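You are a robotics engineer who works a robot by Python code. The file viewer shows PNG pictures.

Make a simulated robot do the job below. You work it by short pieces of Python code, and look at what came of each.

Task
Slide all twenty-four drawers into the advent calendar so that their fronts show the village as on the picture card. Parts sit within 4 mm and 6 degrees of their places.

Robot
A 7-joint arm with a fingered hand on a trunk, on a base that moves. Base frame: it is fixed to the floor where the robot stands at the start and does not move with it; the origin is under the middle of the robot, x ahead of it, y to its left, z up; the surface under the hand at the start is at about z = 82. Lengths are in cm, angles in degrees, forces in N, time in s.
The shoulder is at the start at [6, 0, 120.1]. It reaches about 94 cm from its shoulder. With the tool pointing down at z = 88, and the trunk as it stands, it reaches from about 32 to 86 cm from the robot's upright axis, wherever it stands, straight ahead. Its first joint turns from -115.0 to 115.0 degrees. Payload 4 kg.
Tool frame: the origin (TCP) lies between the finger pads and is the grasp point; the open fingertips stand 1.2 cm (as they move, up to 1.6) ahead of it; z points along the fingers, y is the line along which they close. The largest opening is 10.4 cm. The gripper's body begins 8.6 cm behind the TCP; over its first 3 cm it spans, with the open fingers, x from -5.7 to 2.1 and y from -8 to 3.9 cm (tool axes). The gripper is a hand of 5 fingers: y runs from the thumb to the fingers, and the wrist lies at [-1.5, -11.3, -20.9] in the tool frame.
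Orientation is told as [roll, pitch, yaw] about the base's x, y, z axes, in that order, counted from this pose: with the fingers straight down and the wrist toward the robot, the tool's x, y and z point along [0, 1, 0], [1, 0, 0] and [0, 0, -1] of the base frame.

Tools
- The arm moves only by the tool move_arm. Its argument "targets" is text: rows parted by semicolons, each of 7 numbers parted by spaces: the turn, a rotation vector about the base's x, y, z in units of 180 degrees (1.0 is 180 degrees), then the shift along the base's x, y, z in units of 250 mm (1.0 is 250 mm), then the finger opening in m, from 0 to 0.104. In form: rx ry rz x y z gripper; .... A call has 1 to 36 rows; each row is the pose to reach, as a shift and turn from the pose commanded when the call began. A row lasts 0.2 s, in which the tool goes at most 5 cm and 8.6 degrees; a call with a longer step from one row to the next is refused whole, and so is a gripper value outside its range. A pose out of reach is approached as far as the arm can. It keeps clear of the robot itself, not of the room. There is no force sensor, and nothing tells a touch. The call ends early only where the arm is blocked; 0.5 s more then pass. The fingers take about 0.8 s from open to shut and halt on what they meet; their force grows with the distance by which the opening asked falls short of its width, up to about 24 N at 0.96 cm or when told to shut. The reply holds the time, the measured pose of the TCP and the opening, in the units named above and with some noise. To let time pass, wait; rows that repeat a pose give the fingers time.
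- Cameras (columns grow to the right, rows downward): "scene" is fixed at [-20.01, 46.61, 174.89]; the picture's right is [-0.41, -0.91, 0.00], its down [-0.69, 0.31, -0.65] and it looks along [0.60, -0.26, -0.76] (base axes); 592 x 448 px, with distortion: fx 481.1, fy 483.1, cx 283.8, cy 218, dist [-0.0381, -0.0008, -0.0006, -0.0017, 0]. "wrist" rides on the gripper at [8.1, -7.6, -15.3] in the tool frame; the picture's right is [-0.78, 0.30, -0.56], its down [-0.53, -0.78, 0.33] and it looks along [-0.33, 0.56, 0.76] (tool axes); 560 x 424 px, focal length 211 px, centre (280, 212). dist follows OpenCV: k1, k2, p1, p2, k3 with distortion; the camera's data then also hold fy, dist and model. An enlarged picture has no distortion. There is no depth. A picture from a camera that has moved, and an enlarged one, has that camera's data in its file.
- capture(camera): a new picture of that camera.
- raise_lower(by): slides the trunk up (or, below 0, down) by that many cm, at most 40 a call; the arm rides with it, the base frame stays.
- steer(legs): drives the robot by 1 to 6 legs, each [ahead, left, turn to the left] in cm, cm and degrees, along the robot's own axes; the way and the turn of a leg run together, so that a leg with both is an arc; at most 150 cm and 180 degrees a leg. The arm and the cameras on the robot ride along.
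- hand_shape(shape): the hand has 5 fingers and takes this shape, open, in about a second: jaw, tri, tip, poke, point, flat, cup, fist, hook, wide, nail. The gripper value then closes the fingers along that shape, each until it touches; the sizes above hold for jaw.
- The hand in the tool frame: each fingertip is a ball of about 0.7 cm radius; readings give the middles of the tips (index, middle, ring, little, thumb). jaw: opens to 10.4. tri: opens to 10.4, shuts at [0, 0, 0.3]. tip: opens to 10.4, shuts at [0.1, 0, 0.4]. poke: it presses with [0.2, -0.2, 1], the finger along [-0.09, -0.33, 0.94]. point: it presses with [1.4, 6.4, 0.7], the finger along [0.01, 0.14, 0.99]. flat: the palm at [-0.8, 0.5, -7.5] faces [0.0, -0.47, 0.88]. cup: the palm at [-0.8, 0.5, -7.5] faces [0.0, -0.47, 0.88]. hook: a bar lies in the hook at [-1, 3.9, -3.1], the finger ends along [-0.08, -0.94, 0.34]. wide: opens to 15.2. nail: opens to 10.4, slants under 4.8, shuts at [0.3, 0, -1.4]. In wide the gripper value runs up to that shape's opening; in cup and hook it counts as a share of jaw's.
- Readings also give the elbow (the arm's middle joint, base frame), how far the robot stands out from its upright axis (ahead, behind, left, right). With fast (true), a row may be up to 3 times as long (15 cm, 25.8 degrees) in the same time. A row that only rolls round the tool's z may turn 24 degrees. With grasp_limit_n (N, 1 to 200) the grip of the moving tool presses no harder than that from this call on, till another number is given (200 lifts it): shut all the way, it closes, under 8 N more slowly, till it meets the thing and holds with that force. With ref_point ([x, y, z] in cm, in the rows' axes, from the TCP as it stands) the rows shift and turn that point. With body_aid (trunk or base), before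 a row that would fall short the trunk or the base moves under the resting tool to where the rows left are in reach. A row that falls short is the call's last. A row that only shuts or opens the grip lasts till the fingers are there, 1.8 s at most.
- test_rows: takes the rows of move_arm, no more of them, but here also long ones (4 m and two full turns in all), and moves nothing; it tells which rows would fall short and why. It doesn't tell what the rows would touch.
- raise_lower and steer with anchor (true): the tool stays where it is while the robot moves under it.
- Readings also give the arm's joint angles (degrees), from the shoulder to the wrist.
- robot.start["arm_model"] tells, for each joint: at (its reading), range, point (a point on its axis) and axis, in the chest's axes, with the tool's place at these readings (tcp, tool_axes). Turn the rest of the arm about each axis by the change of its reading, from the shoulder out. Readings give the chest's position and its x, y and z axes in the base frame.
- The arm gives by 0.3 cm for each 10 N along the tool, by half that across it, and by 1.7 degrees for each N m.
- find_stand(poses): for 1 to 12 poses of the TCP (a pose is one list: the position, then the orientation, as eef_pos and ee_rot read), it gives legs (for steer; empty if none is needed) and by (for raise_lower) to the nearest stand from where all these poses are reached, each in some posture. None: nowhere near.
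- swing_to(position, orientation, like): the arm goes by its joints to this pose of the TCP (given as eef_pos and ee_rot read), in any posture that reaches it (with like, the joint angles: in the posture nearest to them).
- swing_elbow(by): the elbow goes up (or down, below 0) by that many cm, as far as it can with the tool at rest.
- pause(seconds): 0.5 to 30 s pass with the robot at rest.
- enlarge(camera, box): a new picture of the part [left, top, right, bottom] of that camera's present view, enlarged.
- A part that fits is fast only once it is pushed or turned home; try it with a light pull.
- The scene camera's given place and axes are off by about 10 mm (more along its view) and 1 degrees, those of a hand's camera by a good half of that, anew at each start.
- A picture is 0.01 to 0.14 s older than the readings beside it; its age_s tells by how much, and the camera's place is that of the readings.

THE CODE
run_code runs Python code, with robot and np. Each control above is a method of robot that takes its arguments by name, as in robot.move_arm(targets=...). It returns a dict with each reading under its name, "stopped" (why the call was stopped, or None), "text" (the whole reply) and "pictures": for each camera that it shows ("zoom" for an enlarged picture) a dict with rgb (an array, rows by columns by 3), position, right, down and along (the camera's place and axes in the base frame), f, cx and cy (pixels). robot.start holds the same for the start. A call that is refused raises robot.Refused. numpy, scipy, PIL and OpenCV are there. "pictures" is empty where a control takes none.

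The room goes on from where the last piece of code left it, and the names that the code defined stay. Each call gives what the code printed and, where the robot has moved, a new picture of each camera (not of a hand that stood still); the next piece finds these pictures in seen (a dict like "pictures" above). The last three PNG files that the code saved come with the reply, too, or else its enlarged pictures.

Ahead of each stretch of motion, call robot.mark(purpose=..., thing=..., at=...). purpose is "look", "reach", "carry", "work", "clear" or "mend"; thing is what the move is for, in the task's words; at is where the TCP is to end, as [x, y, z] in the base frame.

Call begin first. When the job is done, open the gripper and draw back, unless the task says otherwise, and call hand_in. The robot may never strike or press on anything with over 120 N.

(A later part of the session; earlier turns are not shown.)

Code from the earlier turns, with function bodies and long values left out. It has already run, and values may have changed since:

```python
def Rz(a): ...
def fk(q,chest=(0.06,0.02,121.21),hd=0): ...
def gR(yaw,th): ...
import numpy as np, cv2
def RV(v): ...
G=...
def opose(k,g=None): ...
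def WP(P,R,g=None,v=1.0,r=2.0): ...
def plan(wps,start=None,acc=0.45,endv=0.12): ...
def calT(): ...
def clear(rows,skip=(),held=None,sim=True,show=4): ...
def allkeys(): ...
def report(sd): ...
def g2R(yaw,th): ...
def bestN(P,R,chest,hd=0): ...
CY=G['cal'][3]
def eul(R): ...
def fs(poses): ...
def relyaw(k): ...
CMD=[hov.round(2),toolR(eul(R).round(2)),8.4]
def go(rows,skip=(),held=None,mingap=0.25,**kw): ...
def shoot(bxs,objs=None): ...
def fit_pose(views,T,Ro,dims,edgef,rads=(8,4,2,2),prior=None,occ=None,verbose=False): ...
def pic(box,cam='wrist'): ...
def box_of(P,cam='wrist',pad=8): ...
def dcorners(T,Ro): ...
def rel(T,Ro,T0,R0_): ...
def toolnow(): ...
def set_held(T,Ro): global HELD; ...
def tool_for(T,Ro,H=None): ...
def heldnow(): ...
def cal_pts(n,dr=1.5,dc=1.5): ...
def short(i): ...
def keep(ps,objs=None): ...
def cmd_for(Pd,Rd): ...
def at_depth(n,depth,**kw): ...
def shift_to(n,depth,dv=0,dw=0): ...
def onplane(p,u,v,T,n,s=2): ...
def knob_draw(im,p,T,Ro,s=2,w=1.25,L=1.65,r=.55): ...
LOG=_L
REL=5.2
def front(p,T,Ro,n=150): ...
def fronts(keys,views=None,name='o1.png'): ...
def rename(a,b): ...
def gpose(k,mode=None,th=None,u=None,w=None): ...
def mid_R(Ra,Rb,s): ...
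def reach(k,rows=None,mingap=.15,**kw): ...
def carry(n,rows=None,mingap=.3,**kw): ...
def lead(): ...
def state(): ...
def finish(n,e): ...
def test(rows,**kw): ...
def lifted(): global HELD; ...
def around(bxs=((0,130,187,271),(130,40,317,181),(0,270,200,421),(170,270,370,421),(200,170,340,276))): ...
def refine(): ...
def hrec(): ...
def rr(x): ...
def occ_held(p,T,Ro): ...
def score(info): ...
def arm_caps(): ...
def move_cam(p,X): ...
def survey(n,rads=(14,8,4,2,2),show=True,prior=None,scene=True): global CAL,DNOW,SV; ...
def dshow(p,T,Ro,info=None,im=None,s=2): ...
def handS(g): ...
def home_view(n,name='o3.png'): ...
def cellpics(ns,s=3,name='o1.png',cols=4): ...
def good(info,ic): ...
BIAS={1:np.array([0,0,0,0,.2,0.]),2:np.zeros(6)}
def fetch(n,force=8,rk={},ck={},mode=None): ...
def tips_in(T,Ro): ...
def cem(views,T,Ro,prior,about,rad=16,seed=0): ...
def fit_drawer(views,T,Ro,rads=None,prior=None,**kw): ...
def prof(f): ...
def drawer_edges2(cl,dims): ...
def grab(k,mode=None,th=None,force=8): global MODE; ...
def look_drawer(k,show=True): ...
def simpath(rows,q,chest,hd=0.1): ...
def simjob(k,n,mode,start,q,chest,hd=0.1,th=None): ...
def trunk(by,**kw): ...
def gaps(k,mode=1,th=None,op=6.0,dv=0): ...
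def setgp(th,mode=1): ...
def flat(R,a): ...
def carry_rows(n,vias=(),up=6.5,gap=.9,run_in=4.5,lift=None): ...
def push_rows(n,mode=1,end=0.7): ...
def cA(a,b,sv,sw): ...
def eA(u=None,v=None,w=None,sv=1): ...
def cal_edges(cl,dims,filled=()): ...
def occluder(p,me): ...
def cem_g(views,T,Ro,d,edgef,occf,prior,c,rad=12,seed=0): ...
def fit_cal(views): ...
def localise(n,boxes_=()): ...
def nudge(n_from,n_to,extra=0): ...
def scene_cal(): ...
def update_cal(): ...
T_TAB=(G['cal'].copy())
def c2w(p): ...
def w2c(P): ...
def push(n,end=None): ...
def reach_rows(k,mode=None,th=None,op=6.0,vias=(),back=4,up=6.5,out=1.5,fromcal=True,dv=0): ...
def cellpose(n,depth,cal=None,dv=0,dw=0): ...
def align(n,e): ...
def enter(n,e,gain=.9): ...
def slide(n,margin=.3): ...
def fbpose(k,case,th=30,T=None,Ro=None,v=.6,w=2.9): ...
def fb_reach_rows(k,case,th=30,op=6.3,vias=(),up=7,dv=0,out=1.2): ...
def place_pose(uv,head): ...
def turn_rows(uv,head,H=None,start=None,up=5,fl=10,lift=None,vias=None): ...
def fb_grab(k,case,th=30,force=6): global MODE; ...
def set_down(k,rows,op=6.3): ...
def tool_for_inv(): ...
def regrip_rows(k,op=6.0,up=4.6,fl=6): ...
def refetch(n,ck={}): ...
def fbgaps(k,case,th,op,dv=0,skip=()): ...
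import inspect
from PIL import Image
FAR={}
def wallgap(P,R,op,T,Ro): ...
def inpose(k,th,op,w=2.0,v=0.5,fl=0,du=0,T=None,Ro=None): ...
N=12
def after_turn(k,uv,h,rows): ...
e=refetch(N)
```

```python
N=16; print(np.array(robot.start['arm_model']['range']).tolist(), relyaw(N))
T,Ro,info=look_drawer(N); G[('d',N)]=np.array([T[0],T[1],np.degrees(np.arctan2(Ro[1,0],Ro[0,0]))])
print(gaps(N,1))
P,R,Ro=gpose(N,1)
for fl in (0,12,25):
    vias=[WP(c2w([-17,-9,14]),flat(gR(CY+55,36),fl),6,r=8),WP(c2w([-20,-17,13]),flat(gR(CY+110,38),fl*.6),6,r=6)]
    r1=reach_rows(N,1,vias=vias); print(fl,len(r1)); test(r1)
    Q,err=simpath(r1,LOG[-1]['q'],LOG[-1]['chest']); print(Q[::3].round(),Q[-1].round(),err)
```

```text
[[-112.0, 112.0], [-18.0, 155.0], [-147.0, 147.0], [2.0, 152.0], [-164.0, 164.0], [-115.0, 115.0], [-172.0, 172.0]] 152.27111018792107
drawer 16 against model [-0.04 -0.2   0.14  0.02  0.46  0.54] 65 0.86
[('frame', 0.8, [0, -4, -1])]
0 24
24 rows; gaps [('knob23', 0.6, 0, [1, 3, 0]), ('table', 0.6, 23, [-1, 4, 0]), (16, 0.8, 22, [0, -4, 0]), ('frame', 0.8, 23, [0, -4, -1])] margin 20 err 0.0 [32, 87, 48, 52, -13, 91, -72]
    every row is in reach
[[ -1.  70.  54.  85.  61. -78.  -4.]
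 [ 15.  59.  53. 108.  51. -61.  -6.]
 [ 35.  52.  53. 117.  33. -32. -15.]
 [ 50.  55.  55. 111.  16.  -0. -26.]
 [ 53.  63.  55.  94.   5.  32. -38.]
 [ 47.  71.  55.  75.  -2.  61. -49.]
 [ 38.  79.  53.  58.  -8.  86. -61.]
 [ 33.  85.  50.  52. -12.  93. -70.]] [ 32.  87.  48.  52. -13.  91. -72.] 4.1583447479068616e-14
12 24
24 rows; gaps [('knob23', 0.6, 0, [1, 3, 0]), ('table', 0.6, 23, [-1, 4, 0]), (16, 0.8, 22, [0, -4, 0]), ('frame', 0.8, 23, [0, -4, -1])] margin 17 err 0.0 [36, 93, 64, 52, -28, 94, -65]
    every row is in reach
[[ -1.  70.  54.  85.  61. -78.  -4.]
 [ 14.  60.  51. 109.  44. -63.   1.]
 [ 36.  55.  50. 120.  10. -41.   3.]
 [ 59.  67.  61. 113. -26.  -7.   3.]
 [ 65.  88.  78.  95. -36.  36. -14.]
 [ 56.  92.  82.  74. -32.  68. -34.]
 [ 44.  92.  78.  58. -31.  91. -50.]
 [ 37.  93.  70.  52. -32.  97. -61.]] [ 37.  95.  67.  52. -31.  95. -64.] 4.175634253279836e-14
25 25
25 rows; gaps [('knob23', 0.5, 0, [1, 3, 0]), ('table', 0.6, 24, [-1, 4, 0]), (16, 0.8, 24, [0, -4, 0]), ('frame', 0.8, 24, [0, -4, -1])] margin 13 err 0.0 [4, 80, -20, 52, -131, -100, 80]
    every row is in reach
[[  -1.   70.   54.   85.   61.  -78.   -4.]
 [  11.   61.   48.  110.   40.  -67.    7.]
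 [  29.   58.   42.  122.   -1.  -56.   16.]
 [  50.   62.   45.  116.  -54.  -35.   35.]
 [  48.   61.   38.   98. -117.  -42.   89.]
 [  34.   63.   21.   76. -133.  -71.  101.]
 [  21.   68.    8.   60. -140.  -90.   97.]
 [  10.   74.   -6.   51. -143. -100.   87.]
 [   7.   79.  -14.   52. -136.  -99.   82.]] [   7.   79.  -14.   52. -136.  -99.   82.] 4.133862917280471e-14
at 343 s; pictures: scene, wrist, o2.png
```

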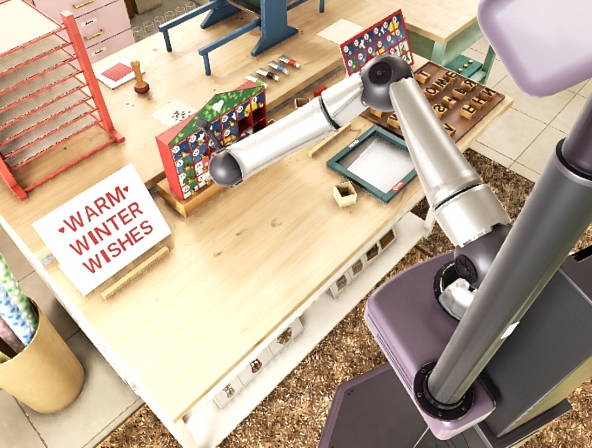

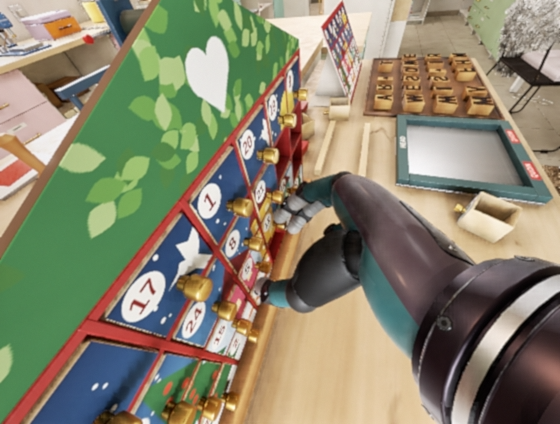

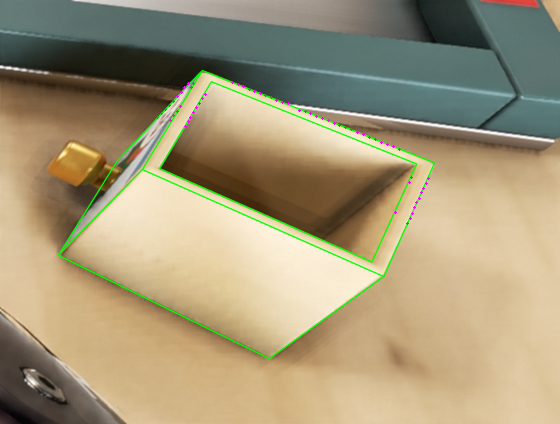

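```python
vias=[WP(c2w([-16,-9,14]),gR(CY+55,38),6,r=8),WP(c2w([-20,-16,12]),gR(CY+110,40),6,r=6)]
r1=reach_rows(N,1,vias=vias); print(len(r1)); test(r1)
Hh=((opose(N)[0]-P)@R,R.T@Ro); Pt,Rt=tool_for(*cellpose(N,-.9),Hh); U=calT()[1][:,0]
cv=[WP(c2w([-20,-16,11]),gR(CY+105,40),0,r=6),WP(c2w([-15,-14,12]),flat(gR(CY+50,37),8),0,r=6)]
rows=plan([WP(P+[0,0,5.5],R,0,v=.7,r=3)]+cv+[WP(Pt-4.5*U,Rt,0,r=3.5),WP(Pt,Rt,0,v=.4)],start=r1[-1],endv=.06)
print(len(rows)); test(r1+rows,skip=(N,)); Q,err=simpath(r1+rows,LOG[-1]['q'],LOG[-1]['chest']); print(Q[len(r1)::3].round(),Q[-1].round(),err)
```

```text
24
24 rows; gaps [('knob23', 0.6, 0, [1, 3, 0]), ('table', 0.6, 23, [-1, 4, 0]), (16, 0.8, 23, [0, -4, 0]), ('frame', 0.8, 23, [0, -4, -1])] margin 20 err 0.0 [33, 88, 50, 52, -14, 91, -72]
    every row is in reach
24
48 rows; gaps [('knob23', 0.6, 0, [1, 3, 0]), ('table', 0.6, 23, [-1, 4, 0]), ('frame', 0.8, 23, [0, -4, -1]), ('knob22', 1.3, 0, [0, -3, 0])] margin 20 err 0.0 [20, 75, 64, 91, 50, -75, -13]
    every row is in reach
[[ 33.  86.  50.  53. -13.  92. -71.]
 [ 40.  78.  52.  64.  -6.  79. -60.]
 [ 48.  72.  53.  78.   1.  56. -49.]
 [ 54.  68.  55.  94.   9.  29. -43.]
 [ 57.  69.  60. 107.  16.  -3. -38.]
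 [ 52.  72.  64. 114.  22. -37. -29.]
 [ 38.  74.  66. 111.  35. -64. -19.]
 [ 24.  76.  67.  97.  48. -79. -12.]] [ 21.  76.  65.  91.  49. -76. -14.] 4.501759284449558e-14
at 343 s; pictures: scene, wrist
```

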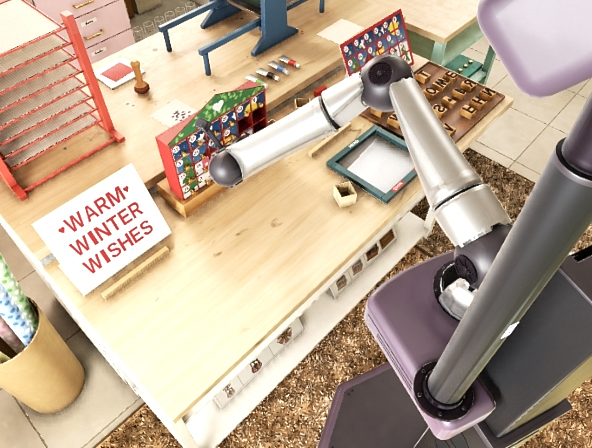

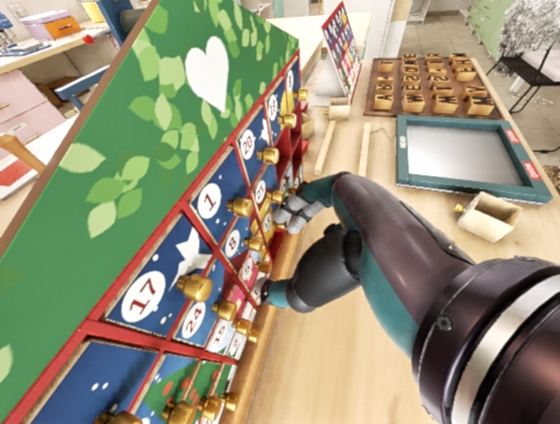

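```python
els=[]
for q in Q[::4]:
    out=fk(q,LOG[-1]['chest']); els.append(w2c(out[2][3]).round())
print(np.array(els))
assert np.array(els)[:,2].min()>24
reach(N,rows=r1); state(); grab(N,mode=1); lifted()
```

```text
[[-37. -11.  43.]
 [-46. -20.  51.]
 [-57. -26.  51.]
 [-59. -30.  45.]
 [-54. -31.  40.]
 [-48. -28.  35.]
 [-48. -28.  34.]
 [-53. -30.  40.]
 [-59. -31.  44.]
 [-61. -32.  44.]
 [-56. -31.  42.]
 [-46. -25.  40.]]
24 rows; gaps [('knob23', 0.6, 0, [1, 3, 0]), ('table', 0.6, 23, [-1, 4, 0]), (16, 0.8, 23, [0, -4, 0]), ('frame', 0.8, 23, [0, -4, -1])] margin 20 err 0.0 [33, 88, 50, 52, -14, 91, -72]
t 349.1 err [-0.1  -0.01  0.08] [-0.09  0.05 -0.1 ] g 5.92 q [31, 87, 46, 49, -10, 92, -74]
drawer 16 against model [-0.04  0.1   0.05 -0.03  0.35 -0.7 ] 229 0.79
grasp offset [0.04 0.25 0.06]
closed 3.97 [ 0.    0.03 -0.05  0.43 -0.21  0.84] 200 0.8 tips [[1.8, -2.73, 2.56], [0.46, -2.75, 1.4], [1.12, 2.68, 2.01]]
at 351 s; pictures: scene, wrist, o2.png
```

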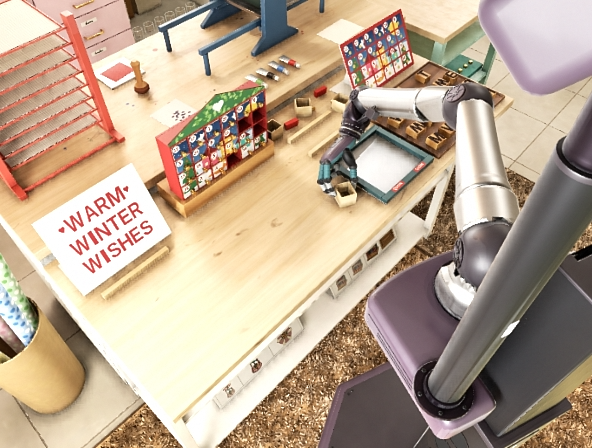

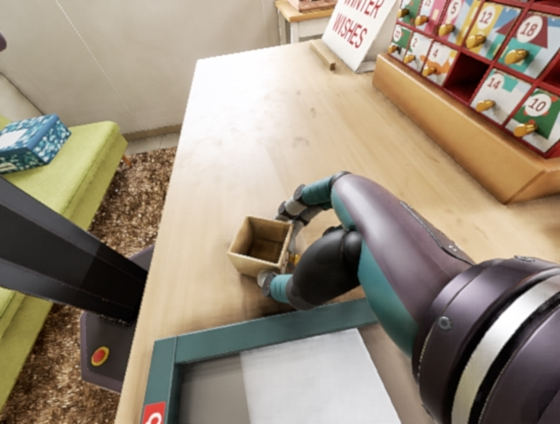

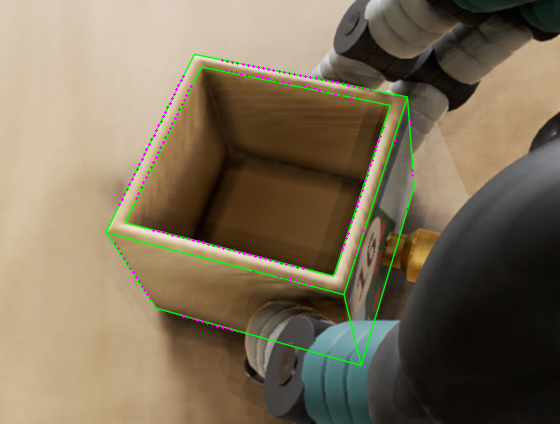

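```python
cellpics([1,12,18],s=2,cols=3,name='chk.png')
e,info,ic=carry(N,up=5.5,vias=cv); state(); print(good(info,ic))
```

```text
24 rows; gaps [('cal', 0.9, 23, [4, 0, 2]), ('table', 1.7, 0, [1, 2, 4]), ('frame', 2.2, 0, [0, -3, 0]), ('knob24', 2.3, 23, [1, -2, 4])] margin 23 err 0.0 [22, 77, 67, 91, 47, -78, -14]
cell [-1.07 -0.   -0.03 -0.16  0.65 -0.13] | slip [-0.02  0.01  0.03 -0.04  0.72 -0.17] n [166, 10] 0.97 | cal [0.06 0.05 0.07] 0.08 0.87
t 356.4 err [-0.03  0.02 -0.  ] [-0.05  0.13 -0.13] g 3.99 q [24, 79, 70, 93, 45, -80, -16]
True
at 356 s; pictures: scene, wrist, chk.png, o1.png
```

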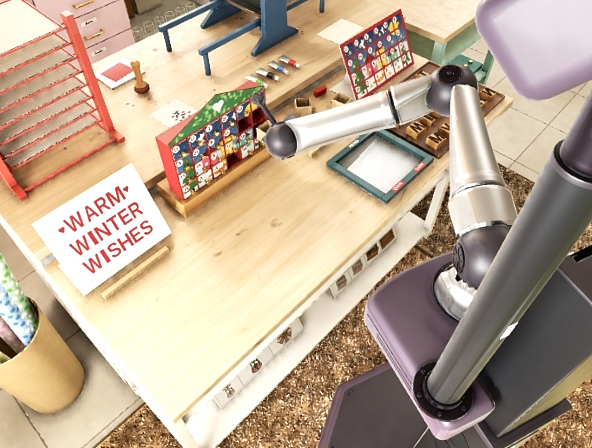

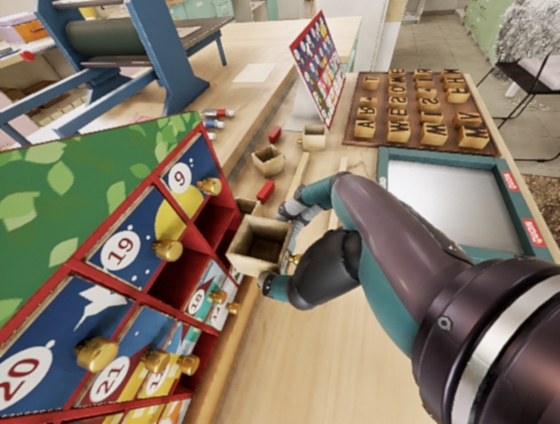

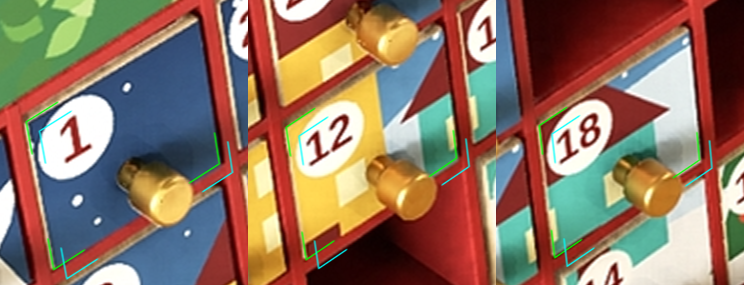

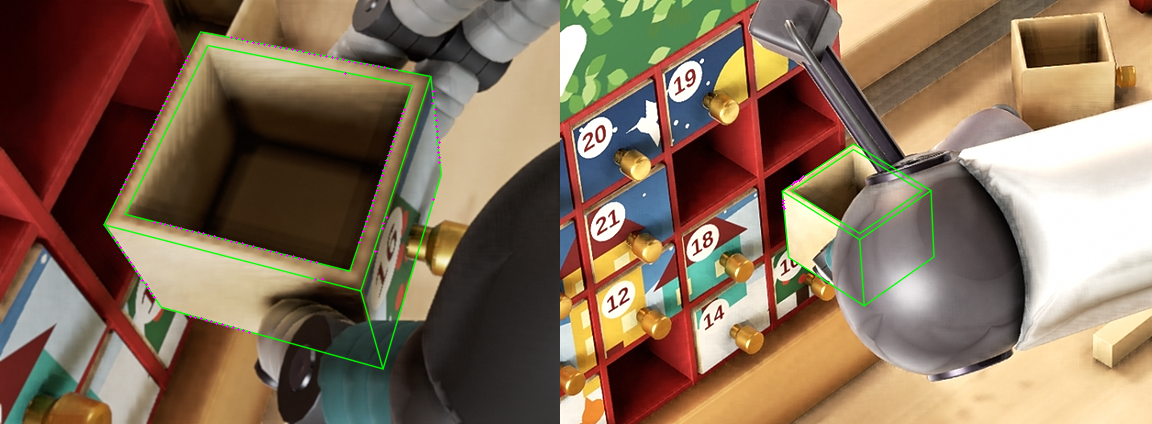

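```python
FAR={23:FAR['U4'],7:FAR['U5'],6:FAR[6]}
for k in (6,7):
    T0,Ro0,_=opose(k); FAR[k].append(pic(box_of(dcorners(T0,Ro0),pad=14)))
finish(N,e); update_cal()
ims=[]
for k in (23,6,7):
    T0,Ro0,_=opose(k)
    for p in FAR[k][1:]+[pic(box_of(dcorners(T0,Ro0),pad=14))]:
        try:
            T,Ro,info=fit_drawer([p],T0,Ro0,prior=(.3,.3,.12,.3,.3,3)); print(k,rel(T,Ro,T0,Ro0),info['n'],info['inl'])
            ims.append(cv2.resize(dshow(p,T,Ro,info,s=1),(420,318)))
        except Exception as ex: print(k,ex)
    FAR[k].append(p)
while len(ims)%3: ims.append(ims[0]*0)
Image.fromarray(np.vstack([np.hstack(ims[i:i+3]) for i in range(0,len(ims),3)])).save('far.png')
```

```text
cell [ 0.43  0.06  0.01 -0.1   0.53 -0.29] | slip [ 0.    0.02  0.01  0.13 -0.17 -0.11] n [118] 0.97 | cal [-0.09 -0.02  0.12] 0.05 0.89
cell [ 2.08 -0.03 -0.05 -0.22  0.75 -0.2 ] | slip [-0.   -0.02 -0.02 -0.1   0.23  0.07] n [75] 0.95 | cal [0.03 0.   0.08] 0.06 0.91
9 rows; gaps [('cal', -0.0, 8, [1, 3, 0]), ('knob24', 0.4, 8, [0, -3, 0]), ('knob13', 1.8, 8, [0, -4, -3]), ('knob23', 1.9, 8, [0, -3, -1])] margin 37 err 0.0 [12, 74, 60, 83, 55, -74, -12]
home: cal [-0.04  0.07  0.12] 0.91 tips [[-1.0, 0.02, 2.47], [-2.3, 0.11, 1.28], [-1.67, 6.7, 1.88]]
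t 361.3 err [-0.22  0.07  0.22] [-0.45  0.23 -0.24] g 5.25 q [16, 82, 70, 86, 46, -82, -17]
calendar shift seen by the scene camera [ 0.01  0.   -0.    0.   -0.01  0.01] n 937 inl 0.98 med 0.26 sd [0.01, 0.01, 0.0, 0.01, 0.01, 0.03]
23 [-0.01 -0.12 -0.    0.04  0.    0.92] 15 1.0
6 [ 0.08 -0.12 -0.1  -0.3  -0.15 -0.08] 162 0.96
6 [-0.07  0.03 -0.02 -0.22 -0.08 -0.11] 130 0.95
7 [-0.13 -0.03 -0.04 -0.16  0.02 -0.05] 99 0.88
7 [ 0.09 -0.07  0.06 -0.08  0.01 -0.25] 100 0.92
at 361 s; pictures: scene, wrist, o1.png, o3.png, far.png
```

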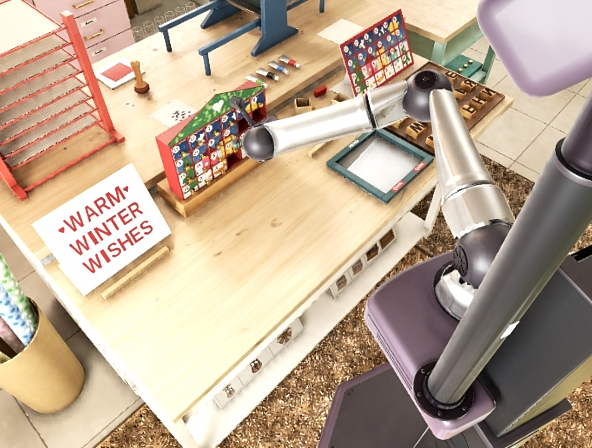

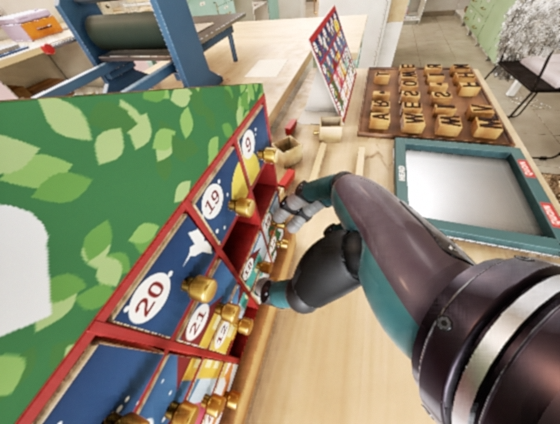

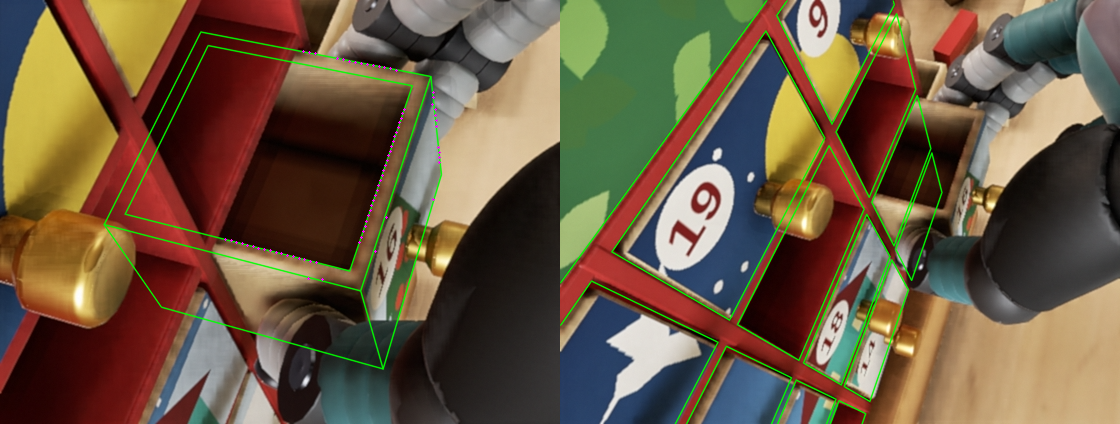

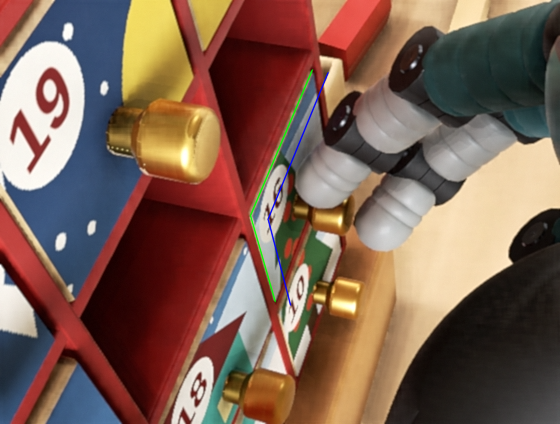

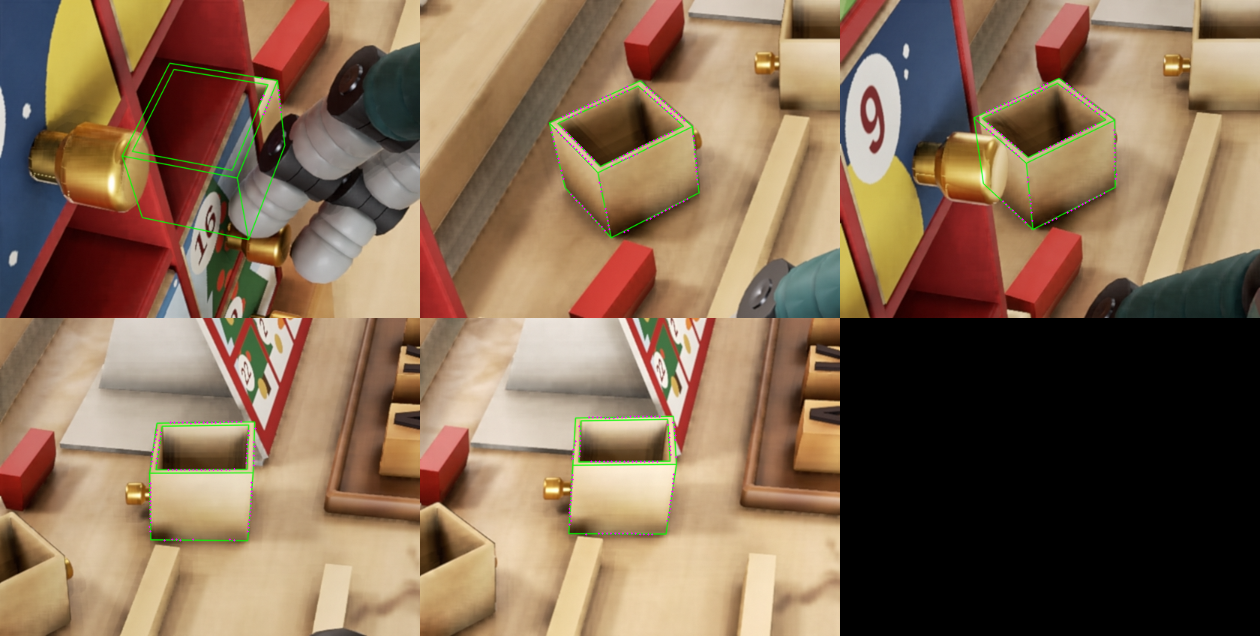

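```python
N=23; T0,Ro0,_=opose(N)
sp=pic(box_of(dcorners(T0,Ro0),'scene',pad=8),'scene')
T,Ro,info=fit_drawer([FAR[23][0]],T0,Ro0,prior=(.3,.3,.05,.1,.1,3)); print(rel(T,Ro,T0,Ro0),info['n'],info['inl'])
def tpose(k,th,lean,dy,wth=3.0,v=.6,dv=0,T=None,Ro=None):
    if T is None: T,Ro,_=opose(k)
    yaw=np.degrees(np.arctan2(Ro[1,0],Ro[0,0]))+90+dy; Rh=Rz(yaw); R=RV(Rh[:,0]*lean)@gR(yaw,th)
    w=wth-2.9*np.sin(np.radians(lean))+.3*np.cos(np.radians(th))
    return T+Ro@[G['dd'][1]/2+dv,-v,w],R,Rh
res_=[]
for th in (30,36,42,48):
  for lean in (8,12,16,20):
    for dy in (0,8,15):
        P,R,Rh=tpose(N,th,lean,dy); up=R@[0,0,-1]*.3+[0,0,1]
        o=clear([(P,R,6.2),(P+1.5*up,R,6.2),(P+4*up,R,6.2)],sim=False,show=0)[0]
        d={n:round(float(v[0]),1) for n,v in o}; m=min(d.get(n,9) for n in ('cal','gable','gable2','plinth','q1','bar1','table','knob05','knob15'))
        res_.append((m,th,lean,dy,[(n,round(float(v[0]),1),v[2]) for n,v in o[:5]]))
for r in sorted(res_,key=lambda r:-r[0])[:12]: print(r)
print('reverse side grasps')
for th in (15,25,35,42):
    yaw=G[('d',N)][2]+180; R=gR(yaw,th); P=T0+Ro0@[2.6,0,2.4]
    o=clear([(P,R,6.0),(P+[0,0,2],R,6.0),(P+[0,0,5],R,6.0)],sim=False,show=0)[0]; print(th,[(n,round(float(v[0]),1),v[2]) for n,v in o[:6]])
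```

```text
Traceback (most recent call last):
  File "code123", line 3, in <module>
    T,Ro,info=fit_drawer([FAR[23][0]],T0,Ro0,prior=(.3,.3,.05,.1,.1,3)); print(rel(T,Ro,T0,Ro0),info['n'],info['inl'])
              ~~~~~~~~~~^^^^^^^^^^^^^^^^^^^^^^^^^^^^^^^^^^^^^^^^^^^^^^^
  File "code11", line 117, in opose
    q=g[('d',k)]; return np.array([q[0],q[1],g['zt'][0]]),RV([0,0,q[2]]),g['dd']
      ~^^^^^^^^^
KeyError: ('d', 'U4')
at 361 s; pictures: 1061_zoom.png
```

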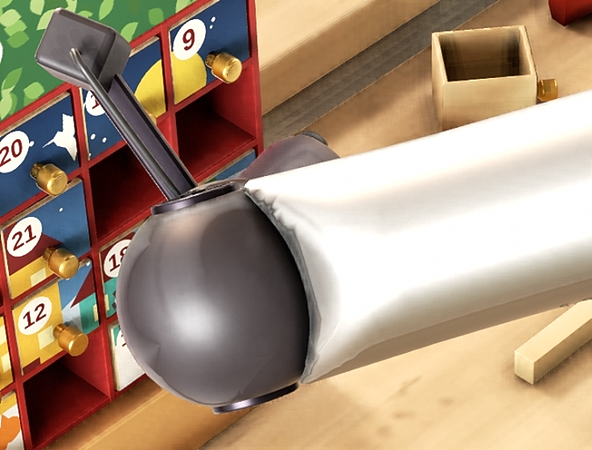

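```python
N=23; T0,Ro0,_=opose(N)
def tpose(k,th,lean,dy,wth=3.0,v=.6,dv=0,T=None,Ro=None):
    if T is None: T,Ro,_=opose(k)
    yaw=np.degrees(np.arctan2(Ro[1,0],Ro[0,0]))+90+dy; Rh=Rz(yaw); R=RV(Rh[:,0]*lean)@gR(yaw,th)
    w=wth-2.9*np.sin(np.radians(lean))+.3*np.cos(np.radians(th))
    return T+Ro@[G['dd'][1]/2+dv,-v,w],R,Rh
res_=[]
for th in (30,36,42,48):
  for lean in (8,12,16,20):
    for dy in (0,8,15):
        P,R,Rh=tpose(N,th,lean,dy); up=R@[0,0,-1]*.3+[0,0,1]
        o=clear([(P,R,6.2),(P+1.5*up,R,6.2),(P+4*up,R,6.2)],sim=False,show=0)[0]
        d={n:round(float(v[0]),1) for n,v in o}; m=min(d.get(n,9) for n in ('cal','gable','gable2','plinth','q1','bar1','table','knob05','knob15'))
        res_.append((m,th,lean,dy,[(n,round(float(v[0]),1),v[2]) for n,v in o[:5]]))
for r in sorted(res_,key=lambda r:-r[0])[:12]: print(r)
print('reverse side grasps')
for th in (15,25,35,42):
    yaw=G[('d',N)][2]+180; R=gR(yaw,th); P=T0+Ro0@[2.6,0,2.4]
    o=clear([(P,R,6.0),(P+[0,0,2],R,6.0),(P+[0,0,5],R,6.0)],sim=False,show=0)[0]; print(th,[(n,round(float(v[0]),1),v[2]) for n,v in o[:6]])
```

```text
(-0.1, 30, 16, 0, [('table', -0.1, [-1, 4, 0]), ('q1', 0.0, [-1, 5, -1]), (23, 0.3, [-1, 4, 0]), ('plinth', 0.4, [0, -4, -1]), ('knob05', 0.5, [-2, -10, -19])])
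(-0.1, 48, 12, 0, [('cal', -0.1, [8, -8, -16]), ('plinth', 0.1, [0, -4, -2]), ('q1', 0.1, [-1, 5, -1]), ('table', 0.2, [-1, 4, 0]), ('gable2', 0.2, [8, -8, -16])])
(-0.2, 30, 12, 8, [('q1', -0.2, [-1, 5, -1]), ('cal', -0.2, [8, -8, -16]), ('gable2', 0.2, [5, -9, -17]), ('table', 0.4, [-1, 4, 0]), ('plinth', 0.4, [0, -4, -2])])
(-0.2, 36, 16, 0, [('table', -0.2, [-1, 4, 0]), ('q1', 0.1, [-1, 5, -1]), (23, 0.3, [-1, 4, 0]), ('plinth', 0.4, [0, -4, -2]), ('k23', 0.8, [0, -4, 0])])
(-0.2, 42, 8, 15, [('cal', -0.2, [8, -8, -16]), ('q1', -0.1, [-1, 5, -1]), ('gable2', -0.1, [8, -8, -16]), (23, 0.3, [1, 4, 0]), ('plinth', 0.4, [0, -4, -2])])
(-0.2, 42, 16, 0, [('table', -0.2, [-1, 4, 0]), ('q1', 0.2, [-1, 5, -1]), (23, 0.3, [-1, 4, 0]), ('plinth', 0.4, [0, -4, -2]), ('bar1', 0.5, [-3, 2, -4])])
(-0.2, 48, 8, 8, [('q1', -0.2, [-1, 5, -1]), ('plinth', 0.2, [0, -4, -2]), ('cal', 0.3, [8, -8, -16]), (23, 0.5, [0, -4, -1]), ('bar1', 0.5, [-4, 2, -5])])
(-0.2, 48, 8, 15, [('q1', -0.2, [-1, 5, -1]), (23, 0.3, [0, -4, -1]), ('bar1', 0.4, [-4, 2, -5]), ('plinth', 0.5, [0, -4, -2]), ('table', 0.6, [-1, 4, 0])])
(-0.3, 30, 12, 15, [('q1', -0.3, [-1, 5, -1]), ('cal', -0.0, [8, -8, -16]), (23, 0.2, [1, 4, 0]), ('table', 0.4, [-1, 4, 0]), ('plinth', 0.5, [0, -4, 0])])
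(-0.3, 36, 12, 8, [('q1', -0.3, [-1, 5, -1]), ('cal', -0.0, [8, -8, -16]), ('gable2', 0.2, [8, -8, -16]), ('table', 0.3, [-1, 4, 0]), ('plinth', 0.4, [0, -4, -2])])
(-0.3, 48, 16, 0, [('table', -0.3, [-1, 4, 0]), ('bar1', 0.0, [-3, 2, -4]), ('q1', 0.2, [-1, 5, -1]), (23, 0.3, [-1, 4, 0]), ('plinth', 0.3, [0, -4, -2])])
(-0.4, 36, 12, 0, [('cal', -0.4, [8, -8, -16]), ('gable2', -0.0, [8, -8, -16]), ('q1', 0.1, [-1, 5, -1]), ('plinth', 0.2, [0, -4, -2]), ('table', 0.3, [-1, 4, 0])])
reverse side grasps
15 [(23, 0.8, [0, -4, 0]), ('table', 1.0, [-1, 4, 0]), ('bar1', 1.3, [0, -4, 0]), ('cal', 1.4, [8, -8, -16]), ('gable2', 1.4, [8, -8, -16]), ('table2', 1.5, [-1, 5, -3])]
25 [(23, 0.8, [0, -4, 0]), ('table', 0.9, [-1, 4, 0]), ('bar1', 1.4, [0, -4, 0]), ('table2', 1.4, [-1, 5, -3]), ('q1', 2.2, [-3, 1, -4]), ('k23', 2.9, [1, 4, 0])]
35 [(23, 0.8, [0, -4, 0]), ('table', 0.8, [-1, 4, 0]), ('q1', 1.2, [-4, 1, -5]), ('table2', 1.3, [-1, 6, -4]), ('bar1', 1.4, [0, -4, 0]), (6, 2.6, [-5, 2, -8])]
42 [('q1', 0.4, [-4, 1, -5]), ('table', 0.8, [-1, 4, 0]), (23, 0.8, [0, -4, 0]), ('table2', 1.2, [-1, 6, -4]), ('bar1', 1.3, [0, -4, -1]), (6, 1.6, [-5, 2, -9])]
at 361 s; pictures: none, as the robot has not moved
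```

```python
print(BIAS, REL)
Rc=calT()[1]
for i,l in enumerate(LOG):
    y=l['R'][:,1]@Rc; p=(l['P']-calT()[0])@Rc
    if y[1]>.8 and p[0]>-7: print(i,l['t'],p.round(1),l['g'],l['q'].round().astype(int))
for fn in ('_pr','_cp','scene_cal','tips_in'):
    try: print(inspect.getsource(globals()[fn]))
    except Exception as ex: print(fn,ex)
```

```text
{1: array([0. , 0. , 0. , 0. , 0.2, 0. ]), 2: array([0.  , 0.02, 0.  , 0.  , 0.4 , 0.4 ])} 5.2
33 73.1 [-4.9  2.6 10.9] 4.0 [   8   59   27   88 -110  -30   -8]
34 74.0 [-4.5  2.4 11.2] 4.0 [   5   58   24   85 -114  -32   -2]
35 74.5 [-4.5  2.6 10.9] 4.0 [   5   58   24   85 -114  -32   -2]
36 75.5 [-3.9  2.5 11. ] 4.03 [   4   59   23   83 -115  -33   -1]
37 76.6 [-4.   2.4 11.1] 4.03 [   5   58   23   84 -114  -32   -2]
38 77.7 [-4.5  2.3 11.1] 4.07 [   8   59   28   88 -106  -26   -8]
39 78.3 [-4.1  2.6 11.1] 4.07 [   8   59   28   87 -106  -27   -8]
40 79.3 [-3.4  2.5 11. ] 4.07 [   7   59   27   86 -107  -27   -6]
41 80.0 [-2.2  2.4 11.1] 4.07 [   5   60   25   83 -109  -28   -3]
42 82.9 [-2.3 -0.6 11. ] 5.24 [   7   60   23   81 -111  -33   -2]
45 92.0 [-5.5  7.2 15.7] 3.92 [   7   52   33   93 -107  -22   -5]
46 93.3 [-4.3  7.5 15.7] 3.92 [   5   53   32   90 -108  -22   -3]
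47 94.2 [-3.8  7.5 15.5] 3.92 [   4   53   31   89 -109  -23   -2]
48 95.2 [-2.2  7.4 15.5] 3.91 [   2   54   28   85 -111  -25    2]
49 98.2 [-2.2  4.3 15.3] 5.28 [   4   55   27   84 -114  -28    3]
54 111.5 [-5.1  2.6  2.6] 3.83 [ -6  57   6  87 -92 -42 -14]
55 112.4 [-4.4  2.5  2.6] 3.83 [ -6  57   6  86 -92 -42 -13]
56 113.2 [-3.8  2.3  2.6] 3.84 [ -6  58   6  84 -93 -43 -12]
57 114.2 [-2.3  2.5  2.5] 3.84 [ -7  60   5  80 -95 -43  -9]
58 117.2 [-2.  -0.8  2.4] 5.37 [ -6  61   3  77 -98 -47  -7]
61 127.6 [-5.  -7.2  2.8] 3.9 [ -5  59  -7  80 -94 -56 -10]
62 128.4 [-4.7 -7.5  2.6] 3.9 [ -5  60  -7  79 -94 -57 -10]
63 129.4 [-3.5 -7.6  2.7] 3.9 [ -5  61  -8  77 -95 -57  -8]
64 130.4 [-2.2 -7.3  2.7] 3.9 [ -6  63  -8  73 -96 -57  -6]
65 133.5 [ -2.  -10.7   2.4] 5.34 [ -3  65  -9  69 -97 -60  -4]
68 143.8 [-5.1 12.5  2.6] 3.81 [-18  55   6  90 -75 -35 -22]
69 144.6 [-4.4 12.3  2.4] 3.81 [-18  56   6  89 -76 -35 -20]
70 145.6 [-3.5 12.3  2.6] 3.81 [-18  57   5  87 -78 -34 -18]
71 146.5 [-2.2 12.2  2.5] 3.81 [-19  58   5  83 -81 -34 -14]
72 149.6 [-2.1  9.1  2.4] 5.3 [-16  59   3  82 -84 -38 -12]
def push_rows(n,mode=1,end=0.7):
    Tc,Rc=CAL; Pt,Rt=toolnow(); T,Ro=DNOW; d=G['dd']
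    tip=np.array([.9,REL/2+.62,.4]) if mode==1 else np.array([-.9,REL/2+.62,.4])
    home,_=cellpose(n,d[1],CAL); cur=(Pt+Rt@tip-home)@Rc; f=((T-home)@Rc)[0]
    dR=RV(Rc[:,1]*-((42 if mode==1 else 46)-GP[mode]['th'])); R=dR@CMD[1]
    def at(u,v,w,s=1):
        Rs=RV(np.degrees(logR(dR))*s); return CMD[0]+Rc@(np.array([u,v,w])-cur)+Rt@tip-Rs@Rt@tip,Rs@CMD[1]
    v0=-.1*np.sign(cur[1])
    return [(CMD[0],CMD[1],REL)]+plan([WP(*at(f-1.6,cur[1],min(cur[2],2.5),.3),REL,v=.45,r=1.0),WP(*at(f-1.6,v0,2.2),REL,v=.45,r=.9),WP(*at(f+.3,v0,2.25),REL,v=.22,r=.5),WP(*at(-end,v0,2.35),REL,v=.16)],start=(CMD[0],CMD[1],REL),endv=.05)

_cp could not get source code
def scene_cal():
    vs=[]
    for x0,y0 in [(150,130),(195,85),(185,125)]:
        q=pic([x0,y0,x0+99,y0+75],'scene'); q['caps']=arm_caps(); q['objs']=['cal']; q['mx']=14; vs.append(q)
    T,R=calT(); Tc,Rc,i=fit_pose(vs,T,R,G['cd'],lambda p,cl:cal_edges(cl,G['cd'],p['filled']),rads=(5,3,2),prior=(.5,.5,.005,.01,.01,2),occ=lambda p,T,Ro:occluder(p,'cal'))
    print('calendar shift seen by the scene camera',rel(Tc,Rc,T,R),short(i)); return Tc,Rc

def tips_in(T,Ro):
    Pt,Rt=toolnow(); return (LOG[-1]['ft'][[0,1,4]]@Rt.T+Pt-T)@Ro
at 361 s; pictures: none, as the robot has not moved
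```

```python
N=23; T0,Ro0,_=opose(N); U=calT()[1][:,0]
def rpose(k,th=22,u=2.5,w=2.4,T=None,Ro=None):
    if T is None: T,Ro,_=opose(k)
    return T+Ro@[u,0,w],gR(np.degrees(np.arctan2(Ro[1,0],Ro[0,0]))+180,th)
P,R=rpose(N)
r1=plan([WP(CMD[0]-4.5*U+[0,0,.3],CMD[1],CMD[2],r=2.5),WP(c2w([-6,-20,13]),gR(CY+55,32),6,r=6),WP(P+[0,0,6.5]-.8*U,R,6,r=2.5),WP(P,R,6,v=.4)])
print(len(r1)); test(r1)
Hh=((T0-P)@R,R.T@Ro0)
def seq(uv,h):
    r2=turn_rows(uv,h,H=Hh,start=(P,R,0),up=6,vias=[WP(c2w([-5,-20,8.5]),gR(CY+89+(h+91)*.3,22),0,r=6)])
    T,Ro=place_pose(uv,h); sg=G[('d',N)].copy(); G[('d',N)]=np.array([T[0],T[1],np.degrees(np.arctan2(Ro[1,0],Ro[0,0]))])
    Pg,Rg,_=gpose(N,2); r3=plan([WP(Pg,Rg,5.8,v=.6)],start=(r2[-1][0],r2[-1][1],5.8))
    o=clear(r3,sim=False,show=0)[0]; print('  pivot gaps',[(n,round(float(v[0]),1),v[2]) for n,v in o[:4]])
    H2=((opose(N)[0]-Pg)@Rg,Rg.T@Ro); G[('d',N)]=sg
    Pt,Rt=tool_for(*cellpose(N,-.9),H2); r4=plan([WP(Pg+[0,0,6],Rg,0,v=.7,r=3),WP(Pt-4.5*U,Rt,0,r=3.5),WP(Pt,Rt,0,v=.4)],start=(Pg,Rg,0),endv=.06)
    print(uv,h,len(r2),len(r3),len(r4)); test(r1+r2+r3+r4,skip=(N,)); Q,err=simpath(r1+r2+r3+r4,LOG[-1]['q'],LOG[-1]['chest'])
    ix=np.cumsum([len(r1),len(r2),len(r3),len(r4)])-1; print(Q[ix].round()); return r2
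for uv,h in (((-15,-13),-80),((-15,-13),-55),((-15,-13),-30)): r2=seq(uv,h)
```

```text
17
17 rows; gaps [('knob25', 0.5, 0, [1, 3, 0]), (23, 0.7, 15, [-1, 4, 0]), ('table', 1.0, 16, [-1, 4, 0]), ('knob24', 1.2, 0, [0, -3, 0])] margin 0 err 19.53 [8, 100, 116, 6, 100, -57, -172]
    every row is in reach
  pivot gaps [('table', 0.6, [1, 4, 0]), (23, 0.7, [0, -4, 0]), ('k23', 2.4, [1, 4, 0]), ('frame', 4.3, [-4, 0, -5])]
(-15, -13) -80 10 15 15
57 rows; gaps [('knob25', 0.5, 0, [1, 3, 0]), ('table', 0.6, 41, [1, 4, 0]), ('knob24', 1.2, 0, [0, -3, 0]), ('bar1', 1.4, 16, [0, -4, 0])] margin 0 err 19.53 [41, 82, 79, 75, -32, 42, -121]
    every row is in reach
[[   8.  101.  117.    6.  100.  -57. -172.]
 [  53.  110.   92.   87.   90.  -53. -172.]
 [  22.   76.   51.  107.   31.  -69. -113.]
 [  40.   78.   73.   75.  -22.   40. -127.]]
  pivot gaps [('table', 0.6, [1, 4, 0]), (23, 0.7, [0, -4, 0]), ('k23', 2.4, [1, 4, 0]), ('frame', 5.3, [-4, 0, -5])]
(-15, -13) -55 10 15 12
54 rows; gaps [('knob25', 0.5, 0, [1, 3, 0]), ('table', 0.6, 41, [1, 4, 0]), ('knob24', 1.2, 0, [0, -3, 0]), ('bar1', 1.4, 16, [0, -4, 0])] margin 0 err 19.53 [41, 82, 79, 75, -32, 42, -121]
    every row is in reach
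[[   8.  101.  117.    6.  100.  -57. -172.]
 [  40.  119.  114.   70.   91.  -80. -172.]
 [  36.   76.   52.  113.   11.  -47. -123.]
 [  40.   78.   74.   75.  -23.   40. -126.]]
  pivot gaps [('table', 0.6, [1, 4, 0]), (23, 0.7, [0, -4, 0]), ('k23', 2.4, [1, 4, 0]), ('frame', 4.9, [0, -4, -2])]
(-15, -13) -30 12 15 9
53 rows; gaps [('knob25', 0.5, 0, [1, 3, 0]), ('table', 0.6, 43, [1, 4, 0]), ('knob24', 1.2, 0, [0, -3, 0]), ('bar1', 1.4, 16, [0, -4, 0])] margin 0 err 33.99 [40, 80, 76, 75, -27, 41, -123]
    every row is in reach
[[   8.  101.  117.    6.  100.  -57. -172.]
 [  25.  115.  124.   47.   91.  -97. -172.]
 [  52.   83.   58.  109.    7.  -16. -150.]
 [  39.   76.   71.   75.  -17.   39. -129.]]
at 361 s; pictures: scene, wrist
```

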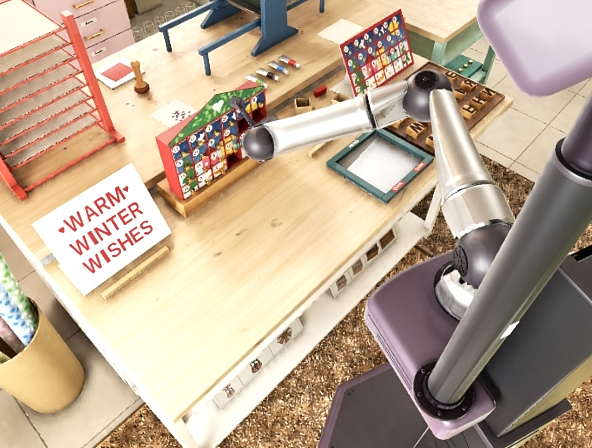

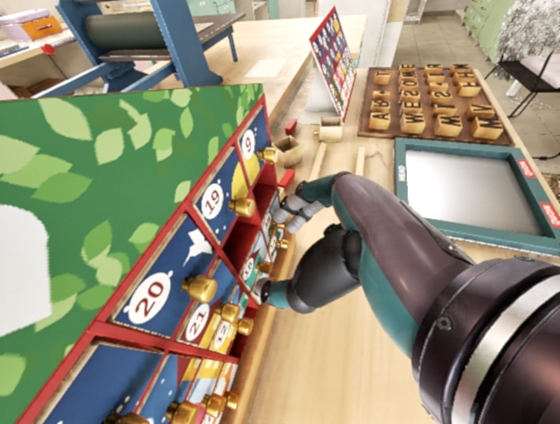

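```python
r=robot.capture(camera='scene'); print(r['text']); print({k:v for k,v in r.items() if k not in('pictures','text')})
print(LOG[-1].keys()); print(T_TAB, w2c(np.array([0,0,0.])))
z=robot.enlarge(camera='scene',box=[280,150,592,448]); Image.fromarray(z['pictures']['zoom']['rgb']).resize((1000,955)).save('z.png')
```

```text
taken
{'stopped': None, 'taken': ''}
dict_keys(['P', 'R', 'q', 'chest', 'cmd', 'cam', 't', 'ft', 'g'])
[69.26 24.42 87.11 21.55] [-73.39   2.73 -81.95]
at 361 s; pictures: z.png
```

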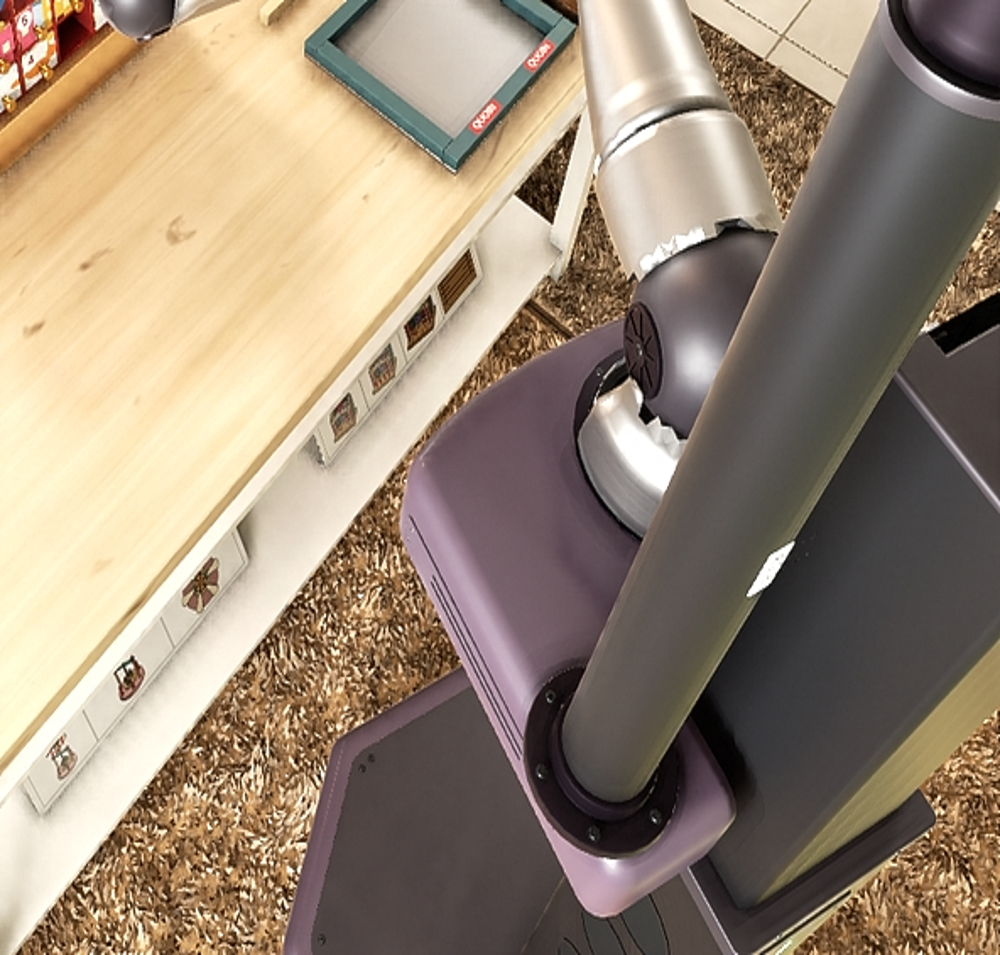

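```python
print({k:v for k,v in robot.start.items() if k not in('pictures','text','arm_model')})
print(robot.start['text'][:1500])
t=robot.test_rows(targets='0 0 0 0 0 0 0.052'); print(t['text'])
z=robot.enlarge(camera='wrist',box=[380,40,560,300]); Image.fromarray(z['pictures']['zoom']['rgb']).save('z.png')
```

```text
{'stopped': None, 't': 0.0, 'eef_pos': [41.7, -21.38, 115.78], 'ee_rot': [0.0, 0.2, 0.0], 'gripper_width': 10.37, 'shape': 'jaw', 'fingertips': [[0.56, 5.8, 0.33], [-1.18, 5.87, 0.42], [-2.78, 5.95, 0.0], [-4.32, 5.73, -1.88], [0.04, -5.92, 0.18]], 'joint angles': [56.9, 7.0, 14.4, 116.8, 41.5, 35.2, -73.0], 'elbow': [8.37, -3.39, 154.68], 'trunk travel left (down, up)': [-78.1, 20.9], 'robot x, y, heading': [0.32, 0.03, 0.1], 'stands out': [49.2, 27.6, 27.6, 28.4], 'chest position': [0.06, 0.02, 121.21], 'chest axes': [[1.0, 0.0, -0.0007], [0.0, 1.0, -0.0001], [0.0007, 0.0001, 1.0]]}
t: 0.0
eef_pos: [41.7, -21.38, 115.78]
ee_rot: [0.0, 0.2, 0.0]
gripper_width: 10.37
shape: jaw
fingertips: [[0.56, 5.8, 0.33], [-1.18, 5.87, 0.42], [-2.78, 5.95, 0.0], [-4.32, 5.73, -1.88], [0.04, -5.92, 0.18]]
joint angles: [56.9, 7.0, 14.4, 116.8, 41.5, 35.2, -73.0]
elbow: [8.37, -3.39, 154.68]
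trunk travel left (down, up): [-78.1, 20.9]
robot x, y, heading: [0.32, 0.03, 0.1]
stands out: [49.2, 27.6, 27.6, 28.4]
chest position: [0.06, 0.02, 121.21]
chest axes: [[1.0, 0.0, -0.0007], [0.0, 1.0, -0.0001], [0.0007, 0.0001, 1.0]]
every row is in reach
fingertips at the last pose, as now bent (base frame): [[73.4, 12.7, 94.1], [72.2, 12.3, 92.9], [65.8, 14.1, 96.2], [64.6, 13.8, 95.9], [70.2, 18.8, 93.5]]
at 361 s; pictures: scene, wrist, z.png
```

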